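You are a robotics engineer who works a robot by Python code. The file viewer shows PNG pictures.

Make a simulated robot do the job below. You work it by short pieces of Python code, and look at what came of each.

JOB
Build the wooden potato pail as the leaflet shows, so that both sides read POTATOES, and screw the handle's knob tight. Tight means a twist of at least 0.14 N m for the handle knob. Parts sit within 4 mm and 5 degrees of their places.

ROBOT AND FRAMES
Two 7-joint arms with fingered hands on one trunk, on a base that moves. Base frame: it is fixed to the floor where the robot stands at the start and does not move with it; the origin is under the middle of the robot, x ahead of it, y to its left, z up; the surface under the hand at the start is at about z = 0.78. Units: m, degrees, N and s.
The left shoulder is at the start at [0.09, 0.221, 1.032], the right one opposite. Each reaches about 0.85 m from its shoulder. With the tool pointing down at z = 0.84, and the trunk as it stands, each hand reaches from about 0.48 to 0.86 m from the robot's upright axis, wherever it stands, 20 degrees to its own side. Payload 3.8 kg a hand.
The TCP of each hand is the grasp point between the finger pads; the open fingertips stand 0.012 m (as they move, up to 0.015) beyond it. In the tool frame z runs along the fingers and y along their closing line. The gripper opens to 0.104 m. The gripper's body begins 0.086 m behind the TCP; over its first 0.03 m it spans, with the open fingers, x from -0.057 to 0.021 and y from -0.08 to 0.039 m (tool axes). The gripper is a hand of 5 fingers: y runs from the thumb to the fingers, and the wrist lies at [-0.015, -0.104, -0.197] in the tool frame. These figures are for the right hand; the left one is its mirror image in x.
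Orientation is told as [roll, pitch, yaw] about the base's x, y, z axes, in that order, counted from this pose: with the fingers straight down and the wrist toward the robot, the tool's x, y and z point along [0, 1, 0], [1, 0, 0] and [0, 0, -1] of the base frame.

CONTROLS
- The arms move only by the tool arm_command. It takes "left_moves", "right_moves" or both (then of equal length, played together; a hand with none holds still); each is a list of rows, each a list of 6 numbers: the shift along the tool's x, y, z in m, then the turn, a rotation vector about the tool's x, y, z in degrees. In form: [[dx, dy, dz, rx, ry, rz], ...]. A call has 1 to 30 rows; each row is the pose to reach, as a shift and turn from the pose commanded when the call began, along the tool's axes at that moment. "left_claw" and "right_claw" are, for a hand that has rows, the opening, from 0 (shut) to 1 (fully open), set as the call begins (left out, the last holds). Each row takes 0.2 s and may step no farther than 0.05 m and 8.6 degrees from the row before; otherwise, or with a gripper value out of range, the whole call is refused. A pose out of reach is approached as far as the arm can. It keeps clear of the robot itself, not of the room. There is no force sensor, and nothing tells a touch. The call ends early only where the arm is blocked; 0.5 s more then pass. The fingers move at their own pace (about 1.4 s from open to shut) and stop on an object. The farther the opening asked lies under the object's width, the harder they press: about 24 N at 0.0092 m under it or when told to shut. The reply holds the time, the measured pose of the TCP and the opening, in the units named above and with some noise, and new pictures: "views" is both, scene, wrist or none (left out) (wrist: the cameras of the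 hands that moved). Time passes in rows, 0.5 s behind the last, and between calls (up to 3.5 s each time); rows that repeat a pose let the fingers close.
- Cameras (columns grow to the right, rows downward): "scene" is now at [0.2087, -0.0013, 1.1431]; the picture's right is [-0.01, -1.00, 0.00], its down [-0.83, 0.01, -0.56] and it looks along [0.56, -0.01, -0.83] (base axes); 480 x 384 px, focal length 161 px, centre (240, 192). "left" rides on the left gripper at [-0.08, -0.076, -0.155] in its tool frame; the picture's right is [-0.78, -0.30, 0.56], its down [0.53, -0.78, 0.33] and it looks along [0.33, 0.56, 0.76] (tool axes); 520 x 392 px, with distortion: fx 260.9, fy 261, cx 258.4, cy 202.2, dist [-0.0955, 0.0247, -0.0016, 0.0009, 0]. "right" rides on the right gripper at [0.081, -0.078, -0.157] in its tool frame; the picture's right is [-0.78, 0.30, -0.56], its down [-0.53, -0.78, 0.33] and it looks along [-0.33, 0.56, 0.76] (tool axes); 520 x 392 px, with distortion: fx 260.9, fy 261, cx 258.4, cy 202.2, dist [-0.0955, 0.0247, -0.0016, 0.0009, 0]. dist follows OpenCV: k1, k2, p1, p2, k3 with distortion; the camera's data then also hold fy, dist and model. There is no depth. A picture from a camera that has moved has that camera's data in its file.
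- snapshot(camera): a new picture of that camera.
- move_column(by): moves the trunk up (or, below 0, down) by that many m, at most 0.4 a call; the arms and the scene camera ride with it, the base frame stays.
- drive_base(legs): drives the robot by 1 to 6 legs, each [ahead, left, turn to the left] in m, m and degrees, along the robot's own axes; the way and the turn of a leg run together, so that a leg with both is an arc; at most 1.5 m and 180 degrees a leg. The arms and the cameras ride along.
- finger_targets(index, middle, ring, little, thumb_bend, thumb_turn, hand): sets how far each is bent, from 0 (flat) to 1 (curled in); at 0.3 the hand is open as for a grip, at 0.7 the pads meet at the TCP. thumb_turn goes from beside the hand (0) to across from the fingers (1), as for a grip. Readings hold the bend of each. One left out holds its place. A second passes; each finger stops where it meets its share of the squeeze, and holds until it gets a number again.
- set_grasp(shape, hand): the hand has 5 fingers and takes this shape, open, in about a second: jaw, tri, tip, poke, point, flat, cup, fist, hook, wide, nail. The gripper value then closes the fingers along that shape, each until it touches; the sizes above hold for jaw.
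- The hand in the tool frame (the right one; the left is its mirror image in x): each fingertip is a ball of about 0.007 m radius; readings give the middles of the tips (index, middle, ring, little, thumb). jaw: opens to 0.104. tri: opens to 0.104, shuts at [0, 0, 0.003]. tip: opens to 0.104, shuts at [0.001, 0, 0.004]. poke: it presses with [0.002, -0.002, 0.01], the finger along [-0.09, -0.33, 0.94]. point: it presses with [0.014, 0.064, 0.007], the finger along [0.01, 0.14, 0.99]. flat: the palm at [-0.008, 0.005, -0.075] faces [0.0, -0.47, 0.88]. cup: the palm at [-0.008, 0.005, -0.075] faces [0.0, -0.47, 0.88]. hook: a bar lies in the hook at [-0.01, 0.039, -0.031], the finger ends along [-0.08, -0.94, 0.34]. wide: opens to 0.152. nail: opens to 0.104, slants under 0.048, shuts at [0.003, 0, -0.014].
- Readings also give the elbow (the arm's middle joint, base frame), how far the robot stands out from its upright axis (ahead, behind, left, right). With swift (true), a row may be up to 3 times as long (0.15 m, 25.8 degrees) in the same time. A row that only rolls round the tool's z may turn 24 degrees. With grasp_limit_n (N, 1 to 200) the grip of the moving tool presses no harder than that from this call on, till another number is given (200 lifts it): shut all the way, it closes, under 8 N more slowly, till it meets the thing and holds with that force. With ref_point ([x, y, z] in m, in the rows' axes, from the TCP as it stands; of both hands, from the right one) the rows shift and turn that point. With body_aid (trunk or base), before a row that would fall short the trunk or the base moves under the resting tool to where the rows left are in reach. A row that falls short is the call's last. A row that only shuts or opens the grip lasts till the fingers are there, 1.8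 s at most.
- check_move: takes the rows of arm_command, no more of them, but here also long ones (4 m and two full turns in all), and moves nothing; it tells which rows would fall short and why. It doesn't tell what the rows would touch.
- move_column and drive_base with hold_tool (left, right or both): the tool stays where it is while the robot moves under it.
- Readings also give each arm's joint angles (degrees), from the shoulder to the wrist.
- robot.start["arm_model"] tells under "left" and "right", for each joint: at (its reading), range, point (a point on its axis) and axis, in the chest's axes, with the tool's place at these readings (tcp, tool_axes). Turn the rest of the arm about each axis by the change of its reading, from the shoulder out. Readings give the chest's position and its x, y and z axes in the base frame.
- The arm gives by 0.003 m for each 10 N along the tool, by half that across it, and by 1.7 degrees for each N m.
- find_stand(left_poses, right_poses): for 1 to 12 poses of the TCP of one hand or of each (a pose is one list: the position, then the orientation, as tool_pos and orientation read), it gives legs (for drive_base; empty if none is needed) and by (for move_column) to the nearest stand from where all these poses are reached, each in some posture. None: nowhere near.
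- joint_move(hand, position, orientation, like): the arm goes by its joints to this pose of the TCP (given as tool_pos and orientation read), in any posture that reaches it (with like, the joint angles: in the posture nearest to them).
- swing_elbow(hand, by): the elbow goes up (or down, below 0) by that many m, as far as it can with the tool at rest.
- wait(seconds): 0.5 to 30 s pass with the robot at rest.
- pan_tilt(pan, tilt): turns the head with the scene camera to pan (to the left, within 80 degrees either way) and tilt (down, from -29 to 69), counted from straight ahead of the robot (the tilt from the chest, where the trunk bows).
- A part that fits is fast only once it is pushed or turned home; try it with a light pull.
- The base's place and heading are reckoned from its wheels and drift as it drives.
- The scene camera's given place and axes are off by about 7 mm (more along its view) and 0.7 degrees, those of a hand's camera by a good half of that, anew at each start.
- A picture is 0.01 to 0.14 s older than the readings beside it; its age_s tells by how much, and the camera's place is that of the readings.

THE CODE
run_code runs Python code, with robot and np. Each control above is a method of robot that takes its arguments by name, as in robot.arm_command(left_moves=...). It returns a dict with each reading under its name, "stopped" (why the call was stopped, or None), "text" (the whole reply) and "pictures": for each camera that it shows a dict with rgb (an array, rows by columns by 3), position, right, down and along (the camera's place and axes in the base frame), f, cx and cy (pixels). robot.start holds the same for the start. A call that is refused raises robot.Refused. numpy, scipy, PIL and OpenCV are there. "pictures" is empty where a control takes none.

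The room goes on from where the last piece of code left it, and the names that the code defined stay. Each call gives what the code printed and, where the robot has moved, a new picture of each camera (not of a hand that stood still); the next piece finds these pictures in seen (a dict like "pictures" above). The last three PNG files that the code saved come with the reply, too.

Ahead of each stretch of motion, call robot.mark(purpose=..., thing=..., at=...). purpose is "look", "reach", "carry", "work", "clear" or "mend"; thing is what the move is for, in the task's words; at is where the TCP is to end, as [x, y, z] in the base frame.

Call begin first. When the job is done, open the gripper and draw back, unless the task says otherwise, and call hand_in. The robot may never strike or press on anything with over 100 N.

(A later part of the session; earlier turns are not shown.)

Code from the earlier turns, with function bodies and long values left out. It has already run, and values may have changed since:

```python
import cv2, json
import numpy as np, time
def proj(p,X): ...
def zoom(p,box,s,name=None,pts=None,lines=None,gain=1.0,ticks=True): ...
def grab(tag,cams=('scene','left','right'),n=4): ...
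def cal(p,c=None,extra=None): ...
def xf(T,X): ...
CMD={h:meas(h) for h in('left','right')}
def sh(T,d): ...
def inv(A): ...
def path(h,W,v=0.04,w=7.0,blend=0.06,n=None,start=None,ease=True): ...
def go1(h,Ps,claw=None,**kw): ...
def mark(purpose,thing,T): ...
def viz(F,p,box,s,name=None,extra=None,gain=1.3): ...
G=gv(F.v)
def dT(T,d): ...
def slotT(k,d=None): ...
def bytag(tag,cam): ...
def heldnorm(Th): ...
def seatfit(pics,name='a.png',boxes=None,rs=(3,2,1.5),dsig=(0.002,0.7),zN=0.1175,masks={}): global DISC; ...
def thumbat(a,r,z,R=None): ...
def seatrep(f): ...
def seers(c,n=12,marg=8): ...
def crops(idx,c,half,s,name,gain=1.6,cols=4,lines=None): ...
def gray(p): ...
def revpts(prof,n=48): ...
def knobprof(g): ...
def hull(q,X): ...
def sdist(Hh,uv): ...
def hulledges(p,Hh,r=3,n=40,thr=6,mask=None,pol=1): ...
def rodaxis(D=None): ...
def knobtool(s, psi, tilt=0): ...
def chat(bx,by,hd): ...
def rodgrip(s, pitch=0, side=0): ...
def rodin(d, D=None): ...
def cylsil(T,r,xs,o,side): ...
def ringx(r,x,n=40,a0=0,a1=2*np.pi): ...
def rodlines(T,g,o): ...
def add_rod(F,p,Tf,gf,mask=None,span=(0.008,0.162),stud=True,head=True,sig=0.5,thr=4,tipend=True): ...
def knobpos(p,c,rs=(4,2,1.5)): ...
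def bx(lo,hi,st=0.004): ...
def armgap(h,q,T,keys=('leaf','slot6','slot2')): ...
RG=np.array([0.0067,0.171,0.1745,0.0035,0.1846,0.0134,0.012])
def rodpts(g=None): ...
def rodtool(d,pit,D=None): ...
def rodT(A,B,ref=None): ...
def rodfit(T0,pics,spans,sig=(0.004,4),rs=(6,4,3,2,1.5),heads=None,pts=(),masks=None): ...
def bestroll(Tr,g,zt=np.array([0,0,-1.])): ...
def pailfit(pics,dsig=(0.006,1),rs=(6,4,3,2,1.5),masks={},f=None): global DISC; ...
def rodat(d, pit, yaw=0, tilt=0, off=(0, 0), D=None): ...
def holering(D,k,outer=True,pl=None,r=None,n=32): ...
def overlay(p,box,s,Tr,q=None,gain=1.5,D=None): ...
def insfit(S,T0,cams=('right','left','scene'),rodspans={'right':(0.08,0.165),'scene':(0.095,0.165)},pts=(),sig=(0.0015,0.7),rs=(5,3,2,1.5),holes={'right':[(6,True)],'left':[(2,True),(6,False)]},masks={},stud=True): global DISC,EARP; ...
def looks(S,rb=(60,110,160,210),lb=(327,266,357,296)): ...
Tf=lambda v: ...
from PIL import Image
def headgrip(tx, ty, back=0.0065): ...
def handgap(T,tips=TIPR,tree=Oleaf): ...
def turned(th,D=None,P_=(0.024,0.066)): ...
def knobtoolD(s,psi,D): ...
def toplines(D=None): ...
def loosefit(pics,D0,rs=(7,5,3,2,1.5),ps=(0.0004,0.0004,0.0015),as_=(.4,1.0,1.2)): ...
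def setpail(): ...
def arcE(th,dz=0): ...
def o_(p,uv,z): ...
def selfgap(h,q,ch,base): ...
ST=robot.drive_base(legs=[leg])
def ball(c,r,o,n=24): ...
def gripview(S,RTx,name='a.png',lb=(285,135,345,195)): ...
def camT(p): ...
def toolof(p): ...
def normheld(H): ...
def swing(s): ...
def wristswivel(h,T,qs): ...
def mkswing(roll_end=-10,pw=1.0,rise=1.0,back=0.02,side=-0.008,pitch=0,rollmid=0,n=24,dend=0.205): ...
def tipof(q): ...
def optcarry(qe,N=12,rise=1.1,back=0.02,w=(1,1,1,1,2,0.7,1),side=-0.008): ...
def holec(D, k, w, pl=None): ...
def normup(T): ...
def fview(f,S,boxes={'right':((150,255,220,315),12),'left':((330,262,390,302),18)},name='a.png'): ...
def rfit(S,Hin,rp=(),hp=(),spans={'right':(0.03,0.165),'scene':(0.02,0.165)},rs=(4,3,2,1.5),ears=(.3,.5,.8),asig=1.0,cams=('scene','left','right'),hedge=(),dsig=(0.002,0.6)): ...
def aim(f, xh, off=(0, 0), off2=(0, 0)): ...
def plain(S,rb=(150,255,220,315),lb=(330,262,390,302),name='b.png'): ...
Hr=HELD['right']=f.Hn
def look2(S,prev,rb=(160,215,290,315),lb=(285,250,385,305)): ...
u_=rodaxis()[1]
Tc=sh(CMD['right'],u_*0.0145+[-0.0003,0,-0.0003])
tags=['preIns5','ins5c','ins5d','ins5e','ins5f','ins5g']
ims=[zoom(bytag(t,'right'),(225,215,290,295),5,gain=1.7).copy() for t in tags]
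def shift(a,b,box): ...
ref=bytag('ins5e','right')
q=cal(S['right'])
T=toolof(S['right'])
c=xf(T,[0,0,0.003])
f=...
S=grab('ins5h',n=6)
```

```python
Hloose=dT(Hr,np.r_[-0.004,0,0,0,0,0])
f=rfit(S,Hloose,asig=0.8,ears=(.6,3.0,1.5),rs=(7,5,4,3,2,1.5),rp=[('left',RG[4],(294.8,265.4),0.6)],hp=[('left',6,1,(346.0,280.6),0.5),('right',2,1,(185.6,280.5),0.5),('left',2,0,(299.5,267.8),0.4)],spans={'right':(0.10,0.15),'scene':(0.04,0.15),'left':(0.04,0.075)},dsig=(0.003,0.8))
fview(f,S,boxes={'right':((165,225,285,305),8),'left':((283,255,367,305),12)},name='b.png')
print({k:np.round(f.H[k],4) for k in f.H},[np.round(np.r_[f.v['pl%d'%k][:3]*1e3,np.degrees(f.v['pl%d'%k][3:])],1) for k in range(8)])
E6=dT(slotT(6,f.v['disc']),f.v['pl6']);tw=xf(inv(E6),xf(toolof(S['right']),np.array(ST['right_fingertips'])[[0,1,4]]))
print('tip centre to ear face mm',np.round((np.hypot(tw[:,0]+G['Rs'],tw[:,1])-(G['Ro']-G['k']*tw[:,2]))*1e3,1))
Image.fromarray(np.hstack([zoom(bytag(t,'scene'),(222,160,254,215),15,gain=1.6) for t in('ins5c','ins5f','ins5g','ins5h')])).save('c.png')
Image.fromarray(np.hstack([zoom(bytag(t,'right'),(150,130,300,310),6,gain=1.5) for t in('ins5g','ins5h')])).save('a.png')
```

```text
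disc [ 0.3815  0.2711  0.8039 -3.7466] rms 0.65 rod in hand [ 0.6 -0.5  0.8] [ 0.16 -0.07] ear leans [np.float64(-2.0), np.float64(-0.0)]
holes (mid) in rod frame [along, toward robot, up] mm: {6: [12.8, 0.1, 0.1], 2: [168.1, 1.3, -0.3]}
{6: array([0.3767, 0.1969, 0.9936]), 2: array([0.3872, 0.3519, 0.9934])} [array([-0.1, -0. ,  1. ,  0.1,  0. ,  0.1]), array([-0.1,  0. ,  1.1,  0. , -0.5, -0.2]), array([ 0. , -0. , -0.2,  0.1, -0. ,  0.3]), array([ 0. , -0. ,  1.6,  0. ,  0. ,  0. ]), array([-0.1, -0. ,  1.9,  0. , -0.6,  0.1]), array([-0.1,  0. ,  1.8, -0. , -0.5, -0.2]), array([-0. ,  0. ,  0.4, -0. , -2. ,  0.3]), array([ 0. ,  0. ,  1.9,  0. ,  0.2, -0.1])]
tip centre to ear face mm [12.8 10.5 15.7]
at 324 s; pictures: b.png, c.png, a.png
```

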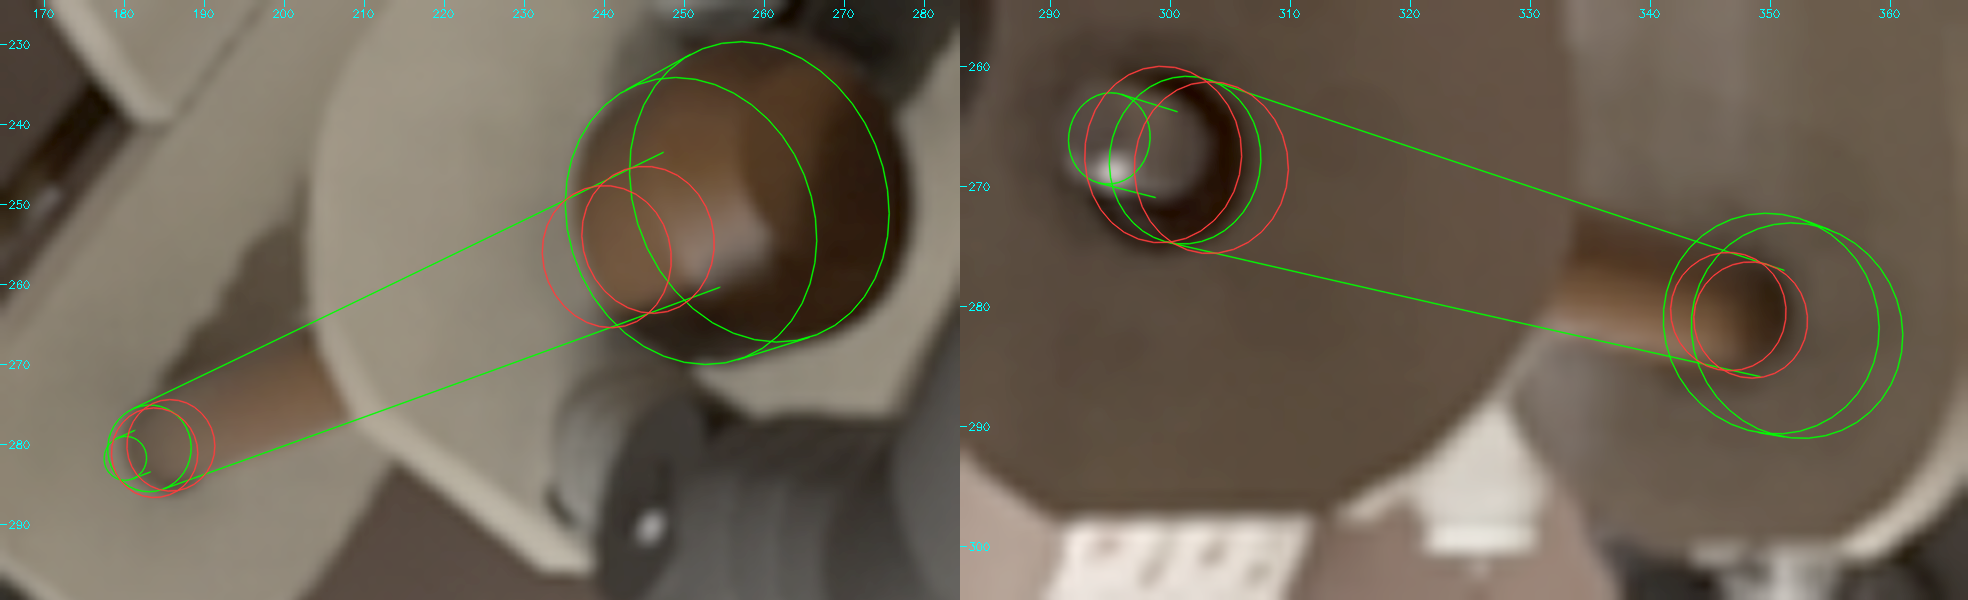

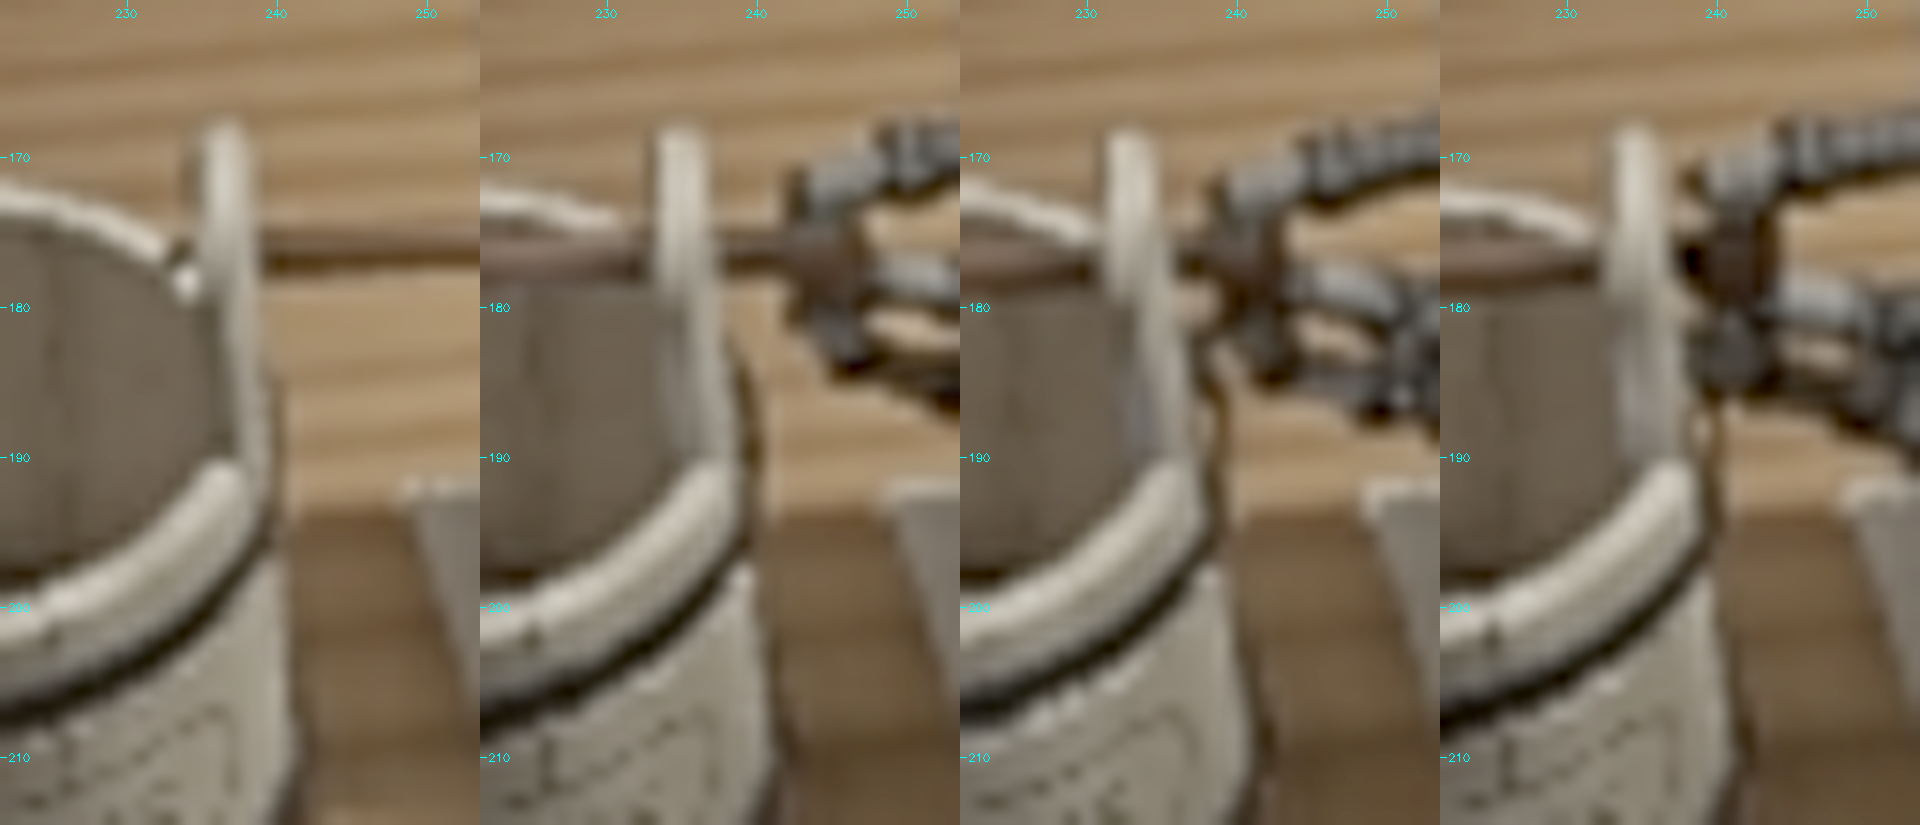

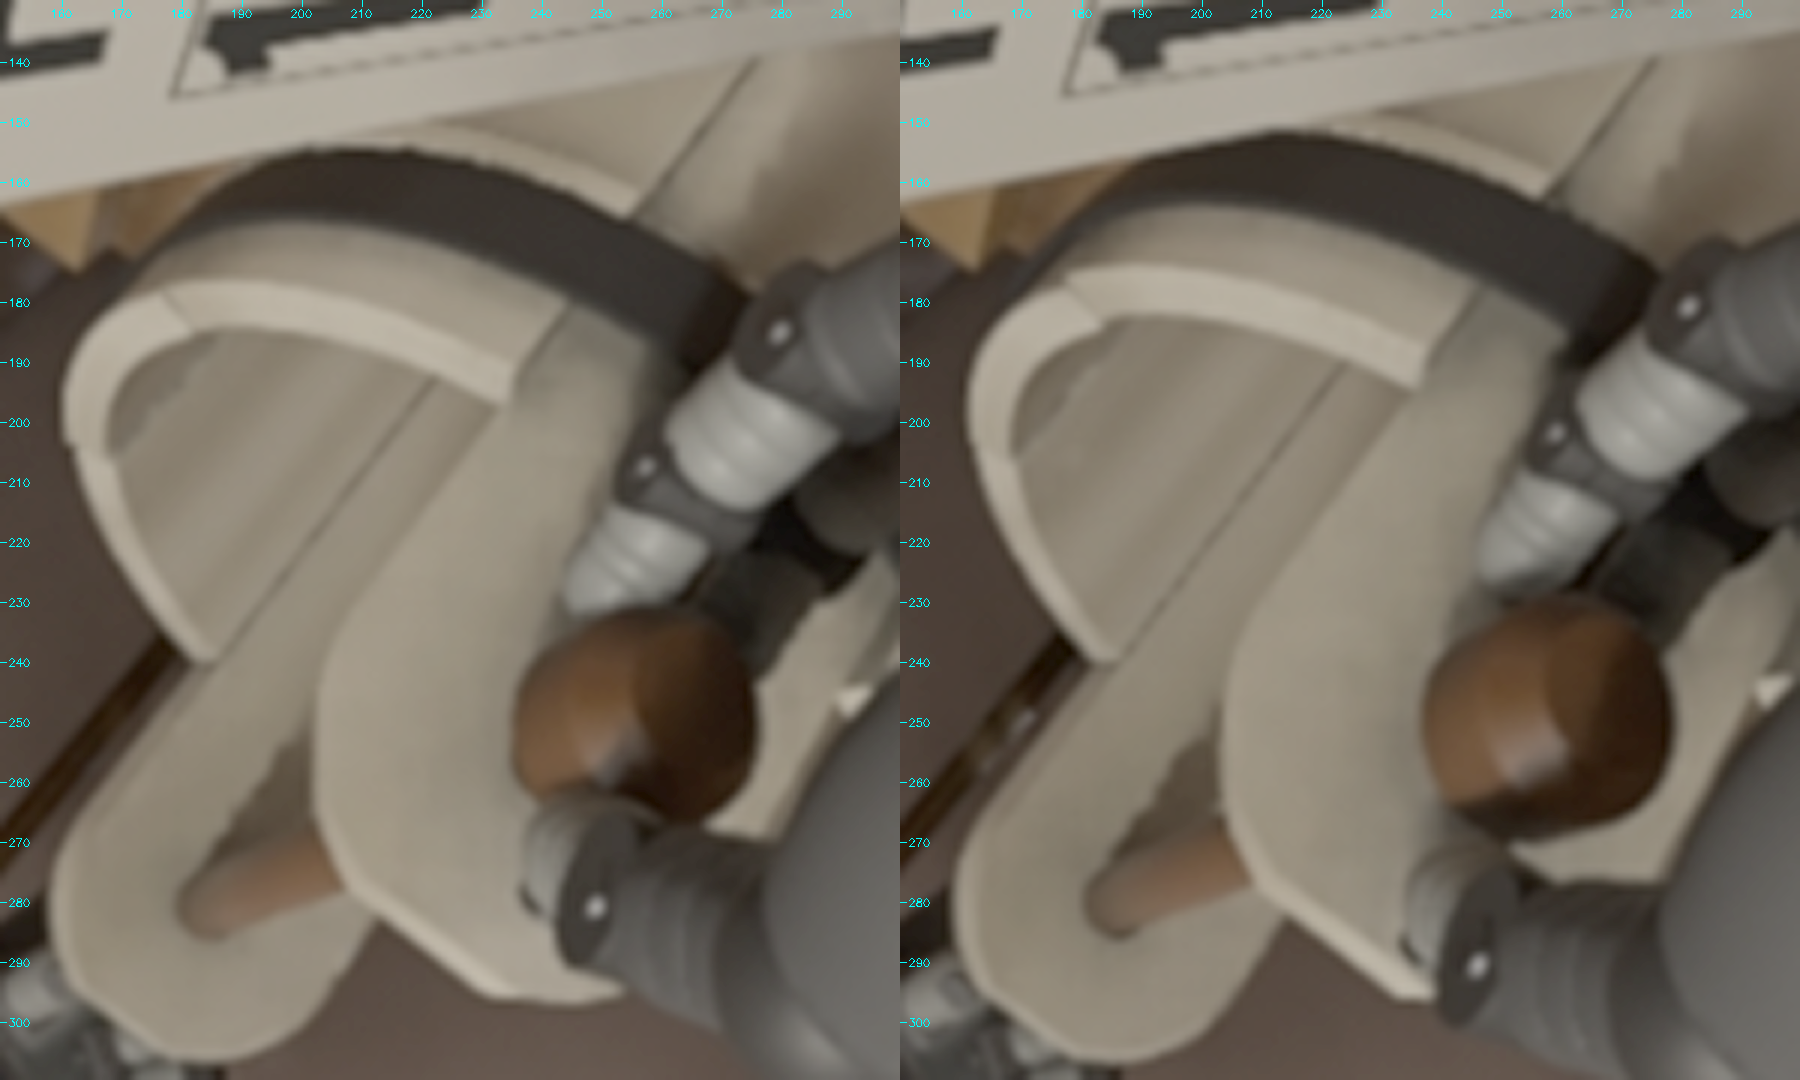

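```python
Tc=sh(CMD['right'],-u_*0.0065+[-0.0005,0,0.0003])
mark('work','handle rod home',Tc)
go1('right',path('right',[Tc],n=2))
S=grab('ins5i',n=6)
look2(S,'ins5h',lb=(275,250,375,305))
```

```text
t 324.9 stopped None base [-0.2025, 0.2553, -6.8] chest [-0.2113, 0.2585, 1.2241]
  right [0.3742, 0.1693, 0.9931] [91.9, 79.8, -5.5] open 0.0311 err mm [ 0.6 -1.1 -1.9] deg [ 0.2 -0.3  0.1] q [84.6, 38.5, -97.3, 73.7, -39.8, 46.0, -87.1]
at 325 s; pictures: scene, right, b.png, c.png
```

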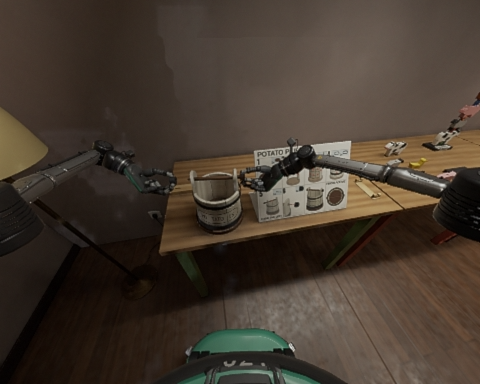

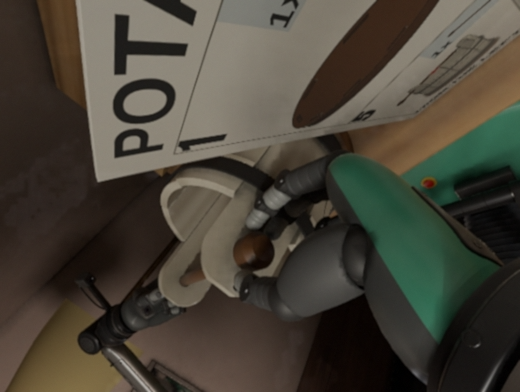

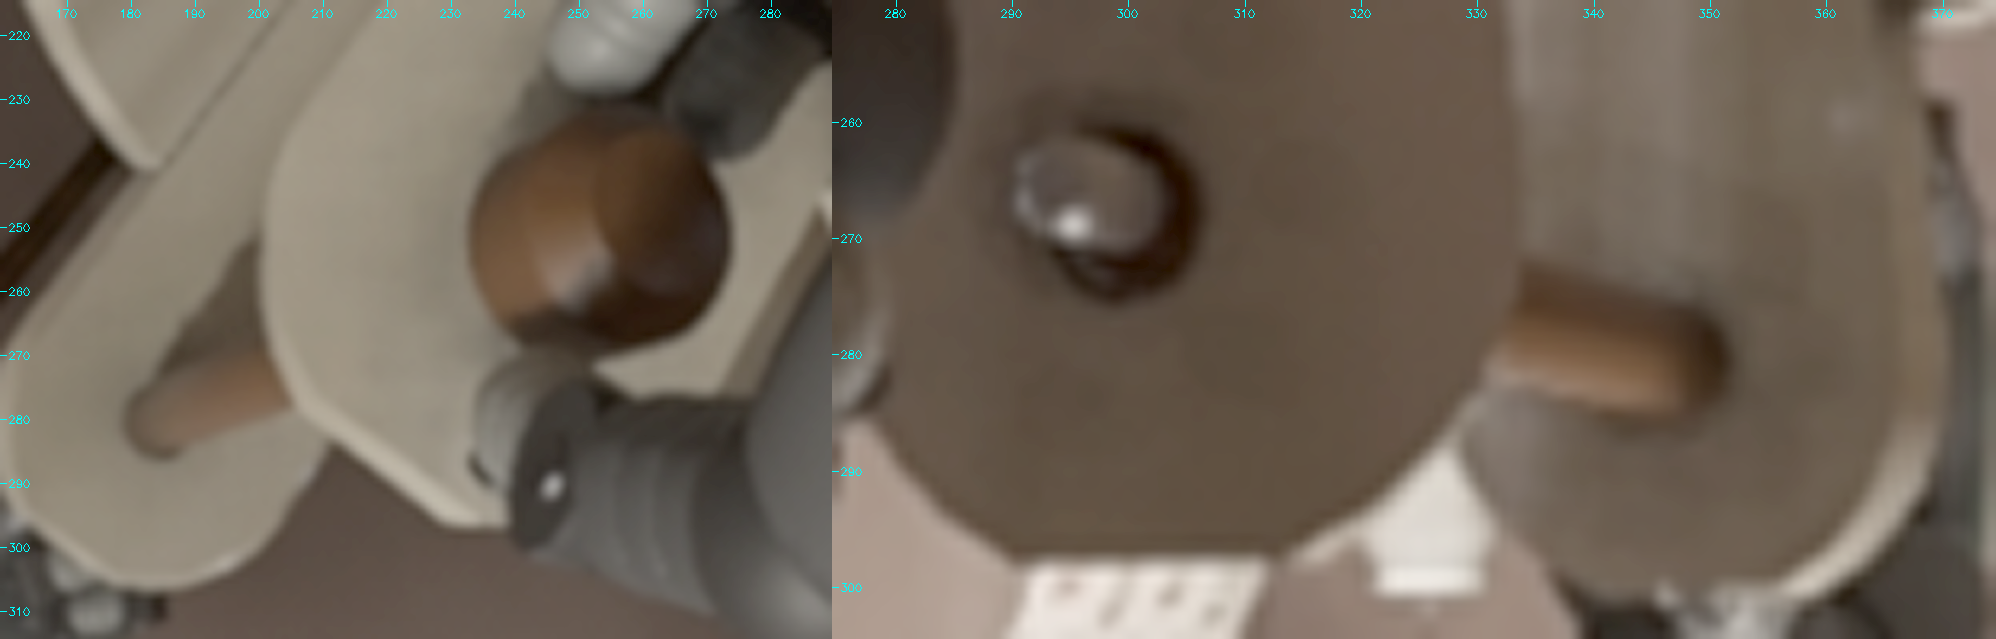

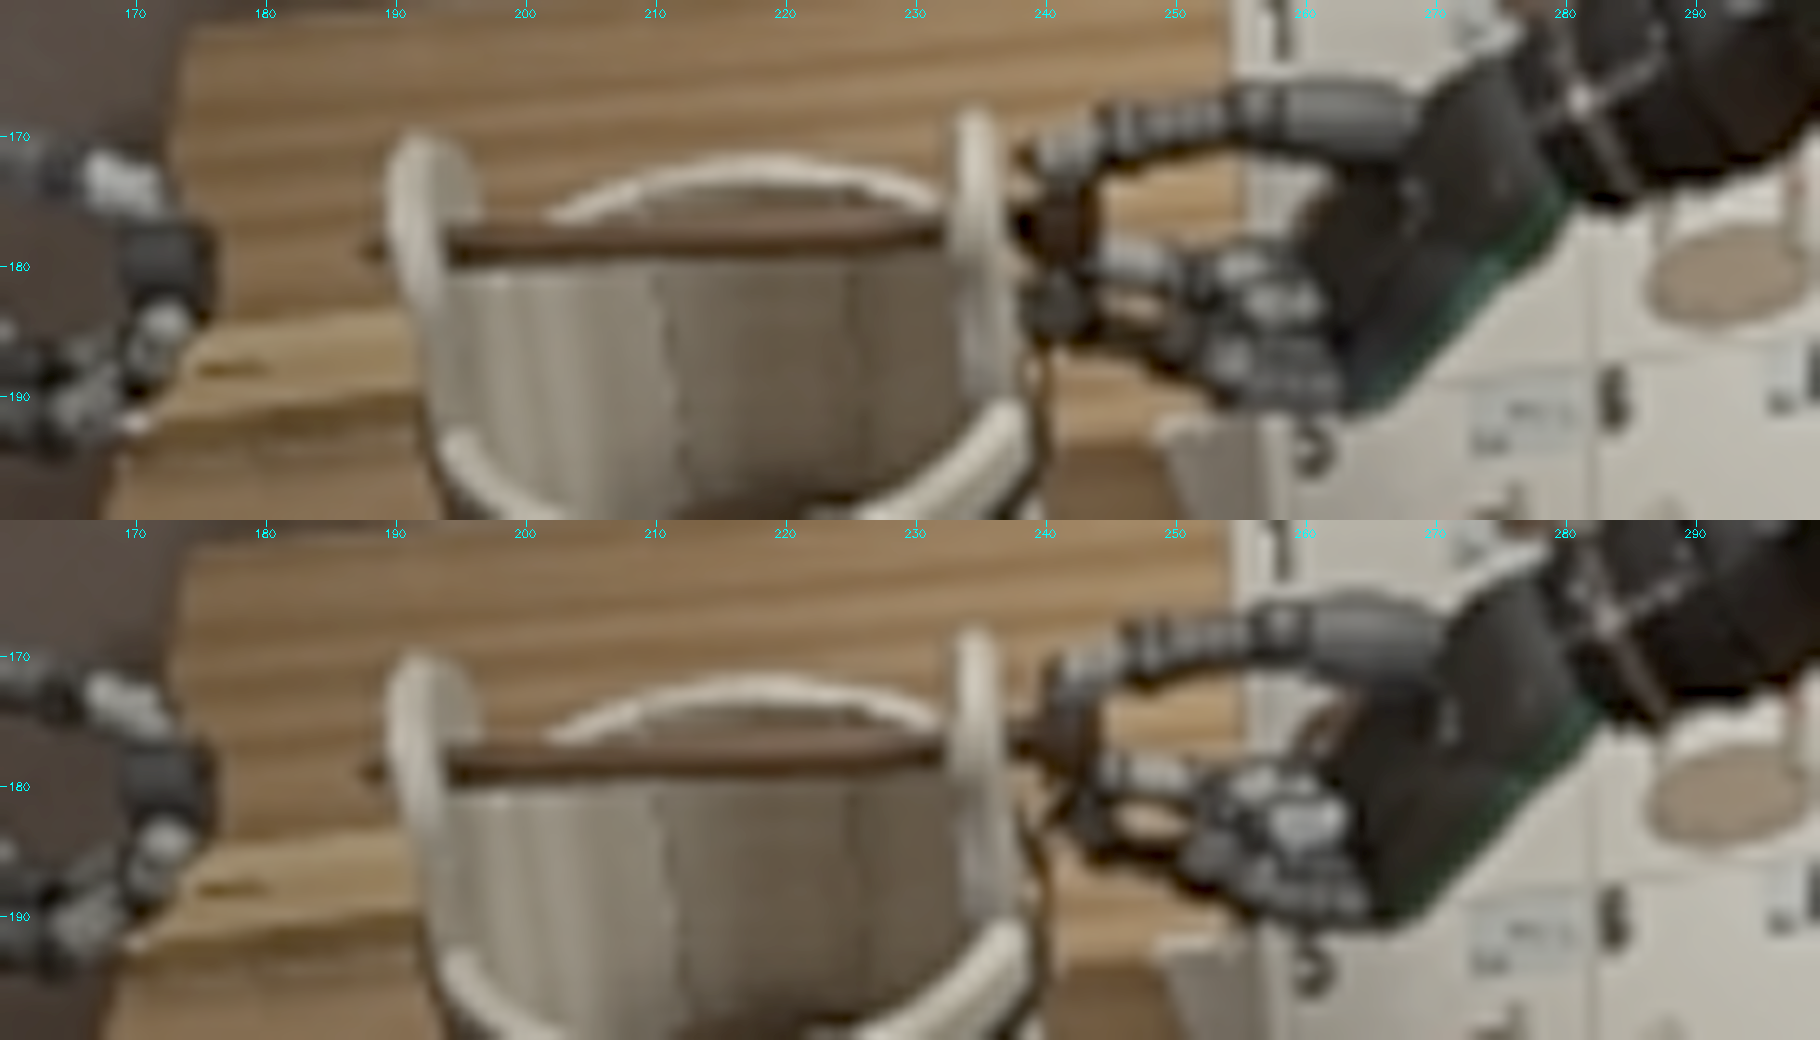

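```python
Ta=sh(CMD['right'],u_*0.0025+[-0.0002,0,0.0013])
mark('work','handle rod home',sh(Ta,u_*0.0105))
go1('right',[Ta]*3,claw=0.0,grasp_limit_n=4)
print(ST['right_fingertips'])
S=grab('ins5j',n=6)
look2(S,'ins5i',lb=(275,250,375,305))
```

```text
t 326.0 stopped None base [-0.2025, 0.2553, -6.8] chest [-0.2112, 0.2586, 1.2241]
  right [0.3743, 0.1737, 0.9943] [91.7, 79.8, -5.7] open 0.0235 err mm [ 0.7  0.8 -2. ] deg [ 0.2 -0.3  0. ] q [84.8, 38.3, -97.4, 74.1, -40.1, 45.6, -86.5]
[[0.0091, 0.0174, 0.004], [-0.0088, 0.0184, 0.0044], [-0.0255, -0.0071, -0.0585], [-0.0362, -0.0075, -0.0655], [0.0002, -0.0188, 0.0029]]
at 326 s; pictures: scene, right, b.png, c.png
```

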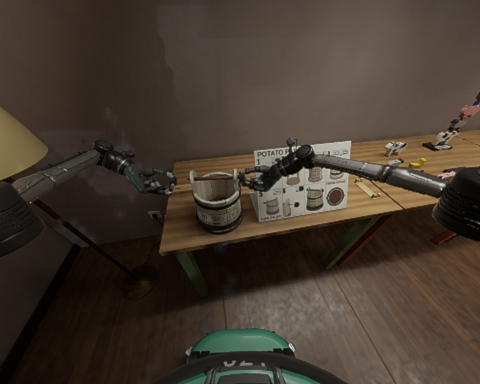

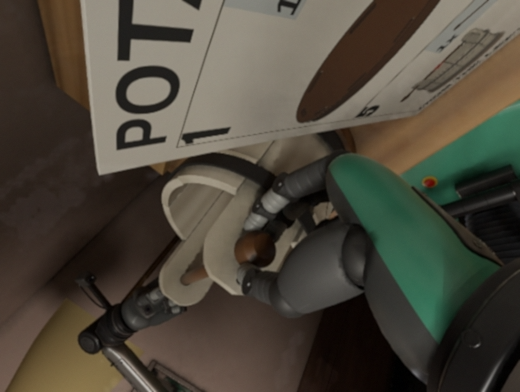

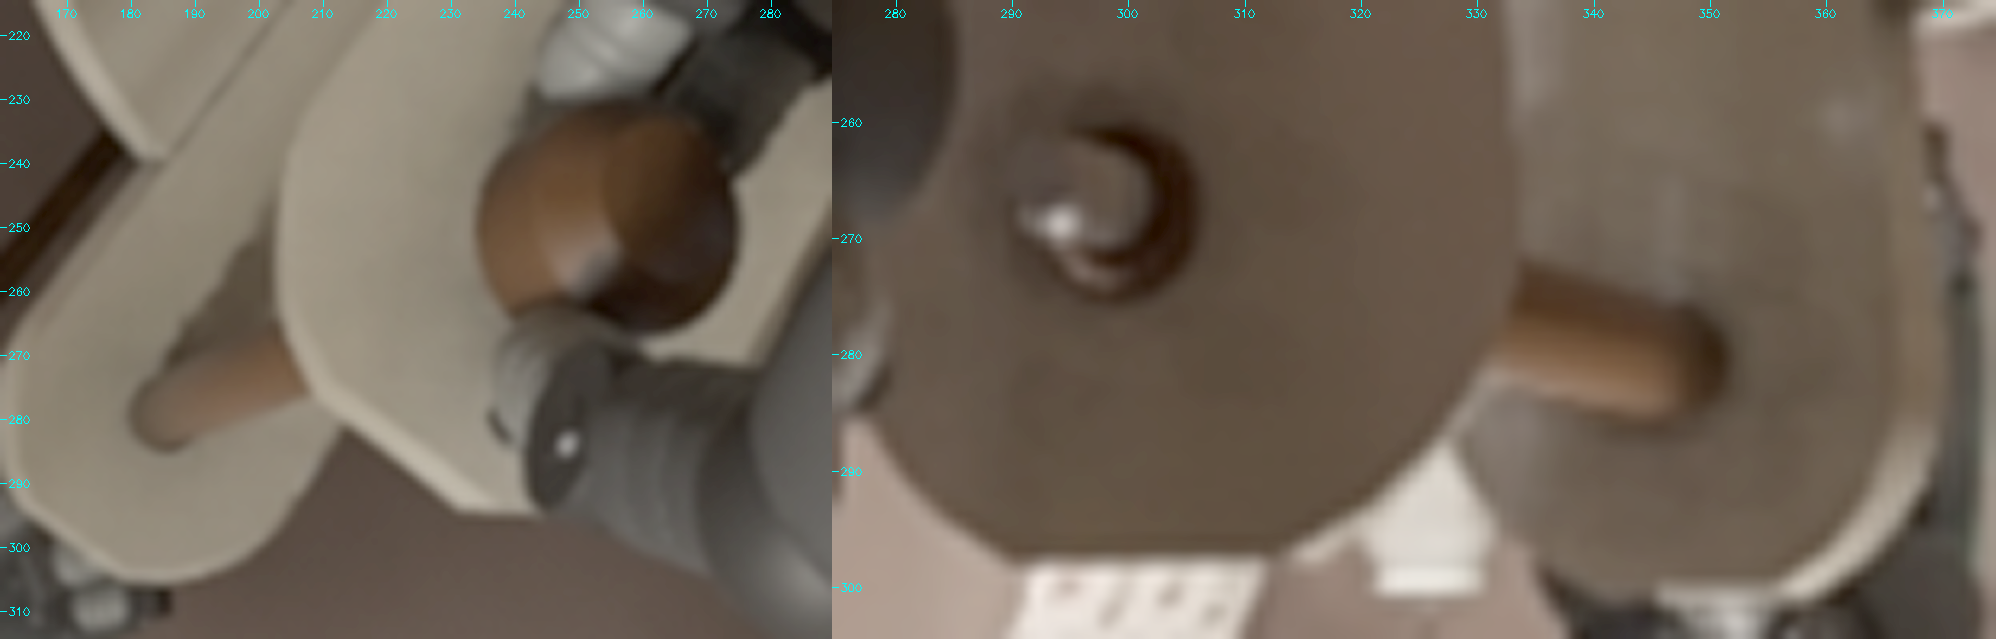

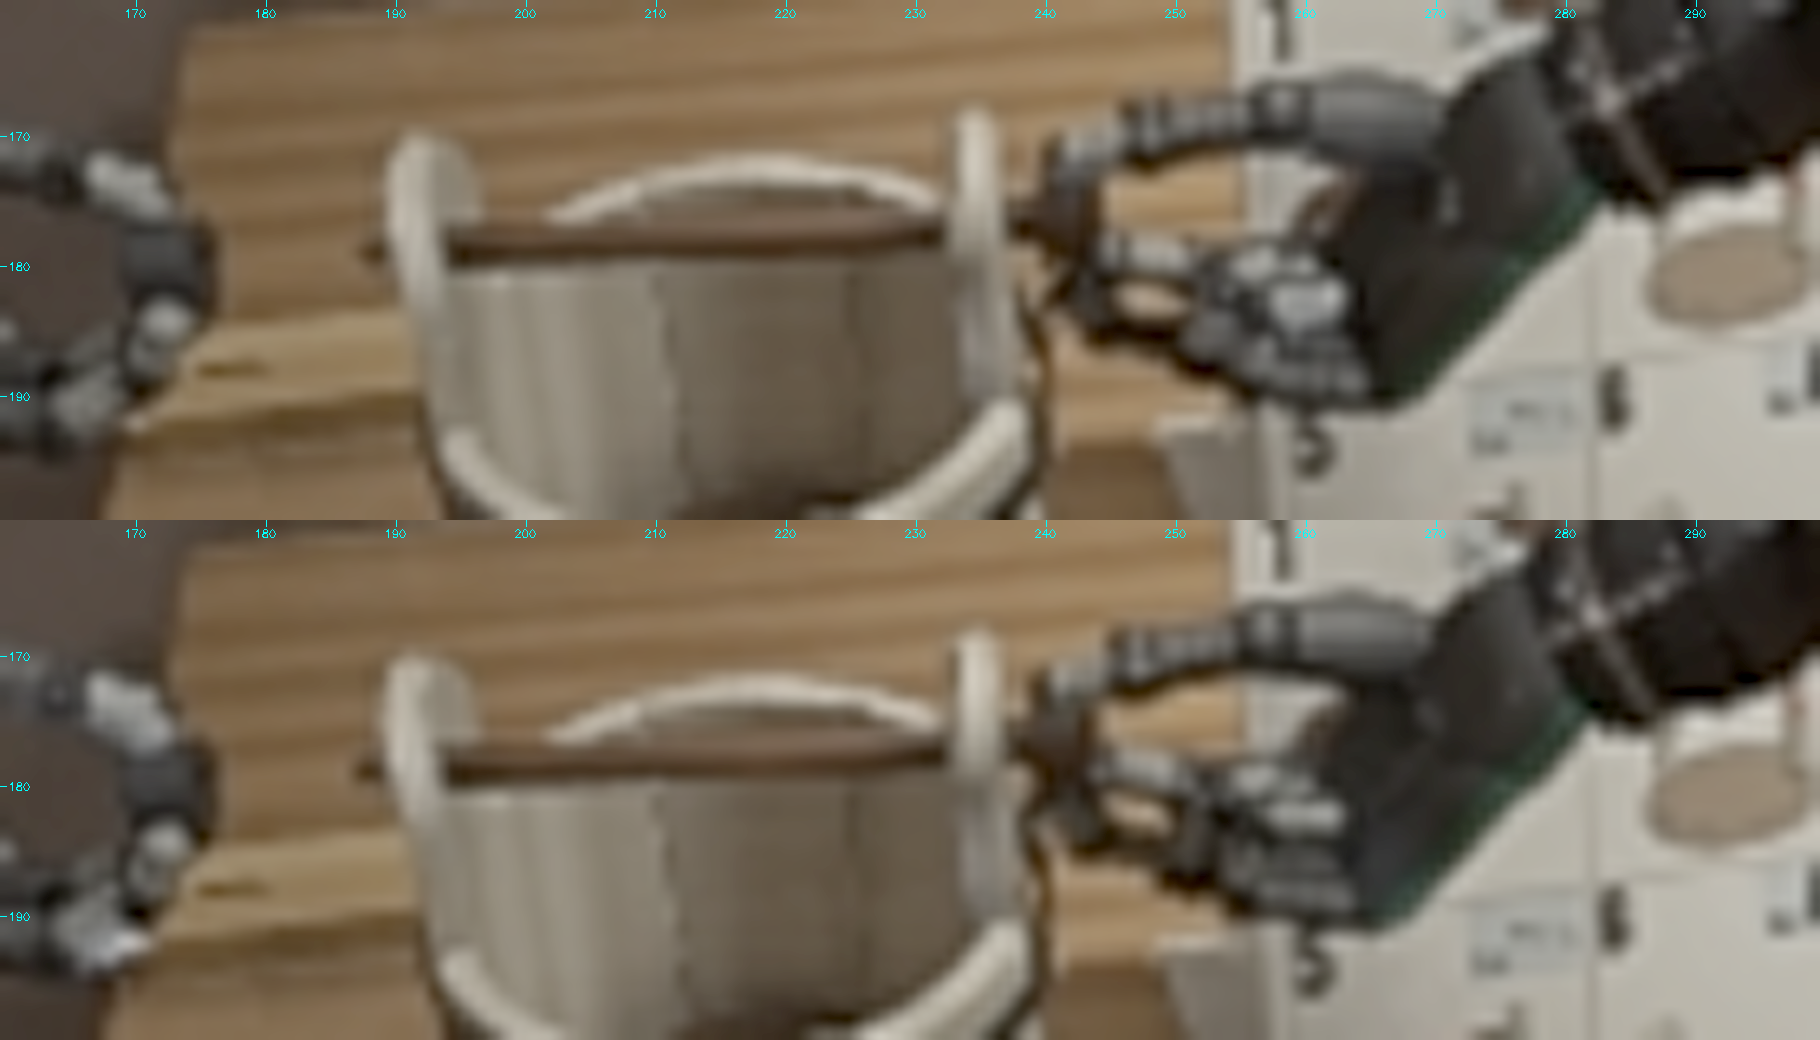

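```python
Tc=sh(CMD['right'],u_*0.009)
mark('work','handle rod home',Tc)
go1('right',path('right',[Tc],n=3))
print(ST['right_fingertips'])
S=grab('ins5k',n=6)
look2(S,'ins5j',lb=(275,250,375,305))
```

```text
t 327.1 stopped None base [-0.2025, 0.2553, -6.8] chest [-0.2111, 0.2584, 1.2238]
  right [0.3747, 0.1817, 0.9956] [91.7, 79.8, -5.8] open 0.0226 err mm [ 0.5 -0.2 -0.7] deg [ 0.2 -0.3 -0.1] q [86.4, 37.2, -99.8, 74.3, -38.3, 44.2, -86.6]
[[0.0091, 0.0174, 0.004], [-0.0088, 0.0184, 0.0044], [-0.0253, -0.0061, -0.0619], [-0.0358, -0.007, -0.0678], [0.0002, -0.0188, 0.0029]]
at 327 s; pictures: scene, right, b.png, c.png
```

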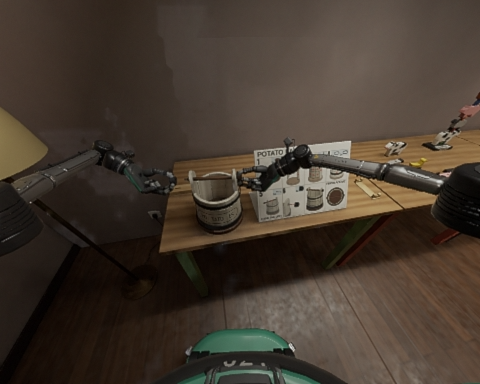

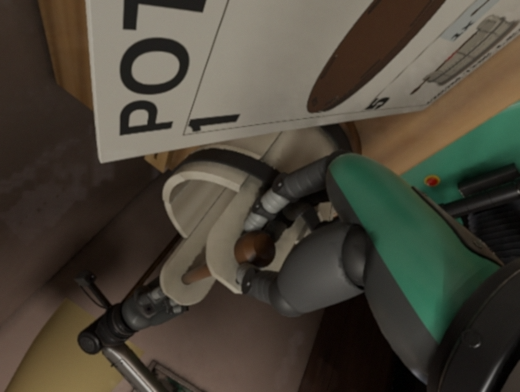

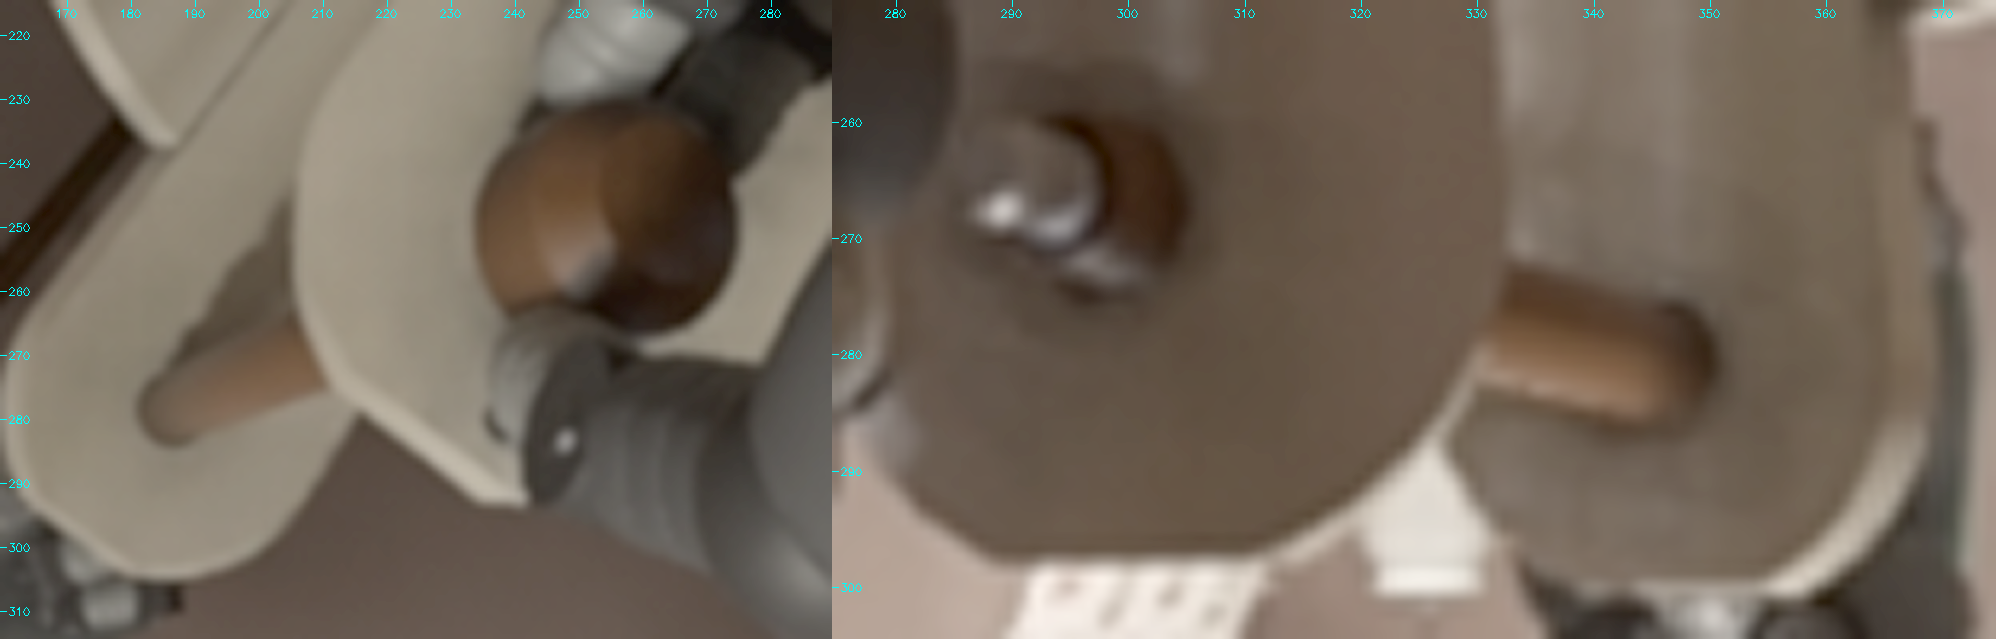

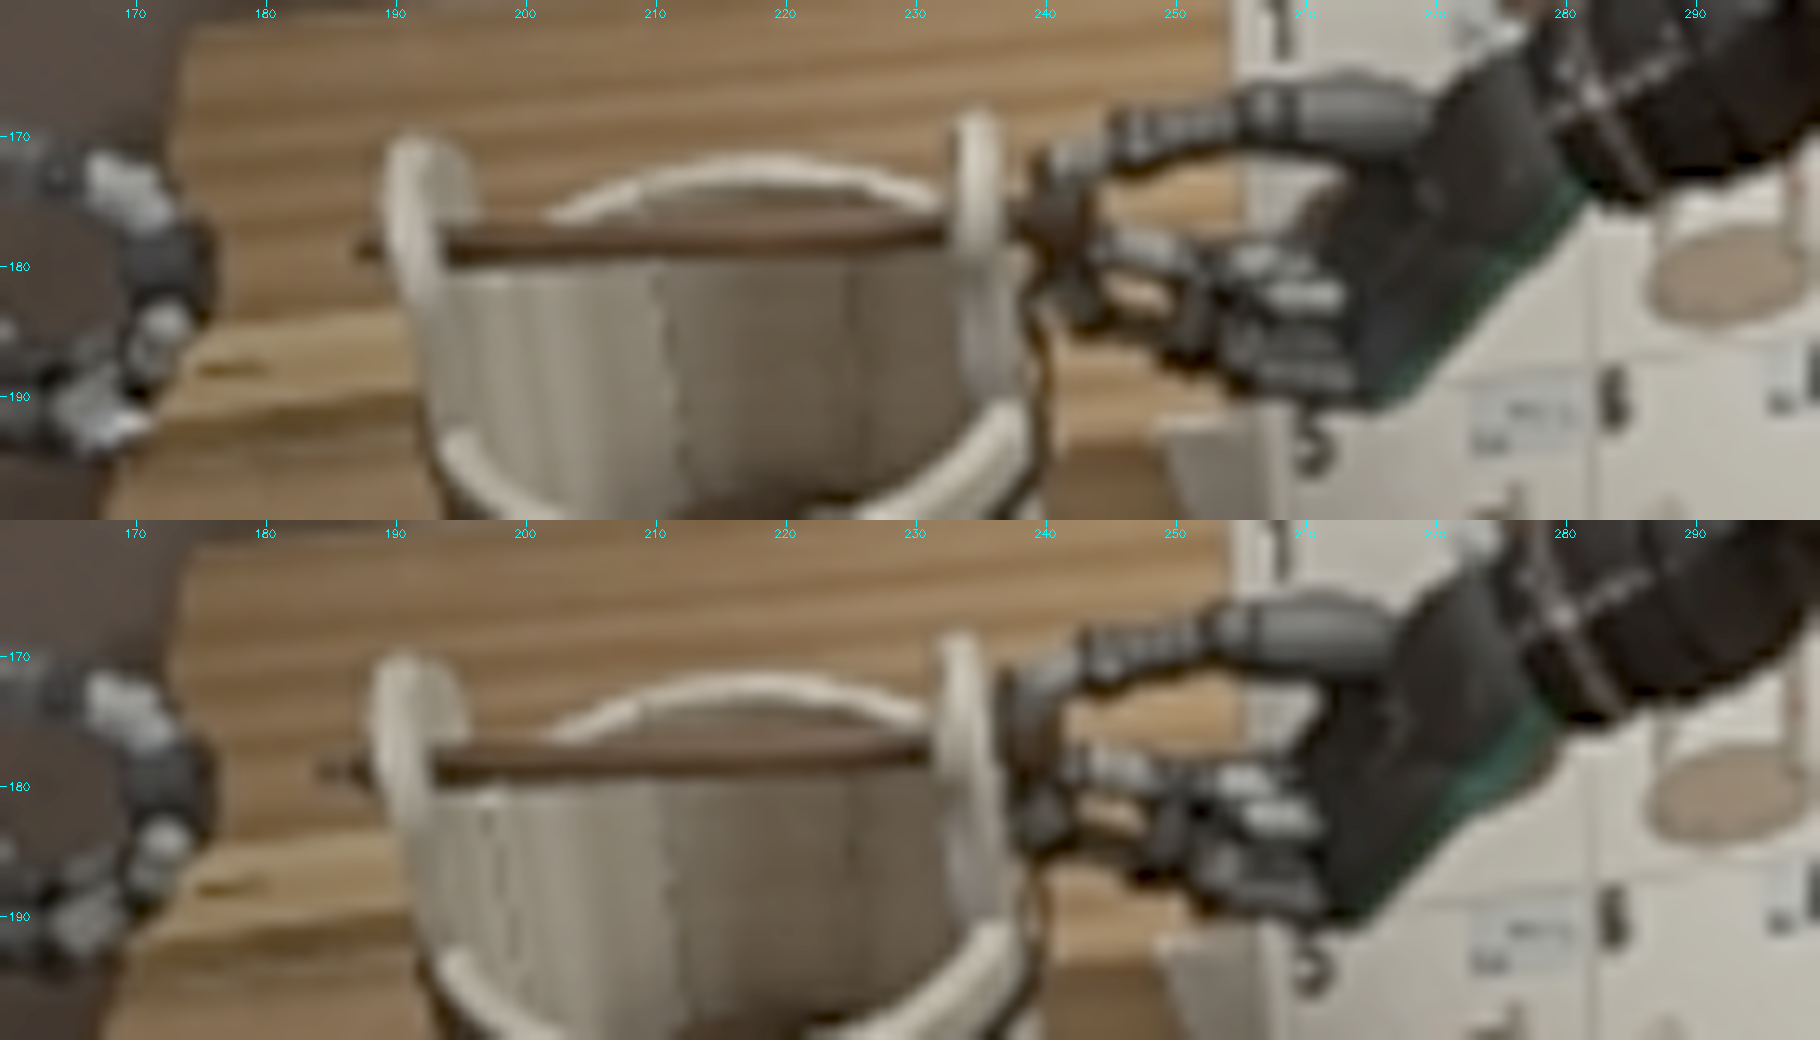

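```python
Tc=sh(CMD['right'],-u_*0.0105+[0,0,-0.002])
mark('work','handle rod: light pull',Tc)
go1('right',[sh(CMD['right'],-u_*0.0015+[0,0,-0.002]),sh(CMD['right'],-u_*0.0045+[0,0,-0.002]),sh(CMD['right'],-u_*0.008+[0,0,-0.002]),Tc])
print(ST['right_fingertips'])
S=grab('ins5l',n=6)
look2(S,'ins5c',lb=(275,250,375,305))
```

```text
t 328.3 stopped None base [-0.2025, 0.2554, -6.8] chest [-0.2112, 0.2585, 1.2238]
  right [0.3743, 0.1709, 0.9951] [91.7, 79.9, -5.6] open 0.0224 err mm [ 0.8 -0.5  0.8] deg [ 0.2 -0.2  0.1] q [86.0, 38.4, -99.3, 74.2, -38.1, 45.1, -87.5]
[[0.0091, 0.0174, 0.004], [-0.0088, 0.0184, 0.0044], [-0.0253, -0.0061, -0.0619], [-0.0358, -0.007, -0.0678], [0.0002, -0.0188, 0.0029]]
at 328 s; pictures: scene, right, b.png, c.png
```

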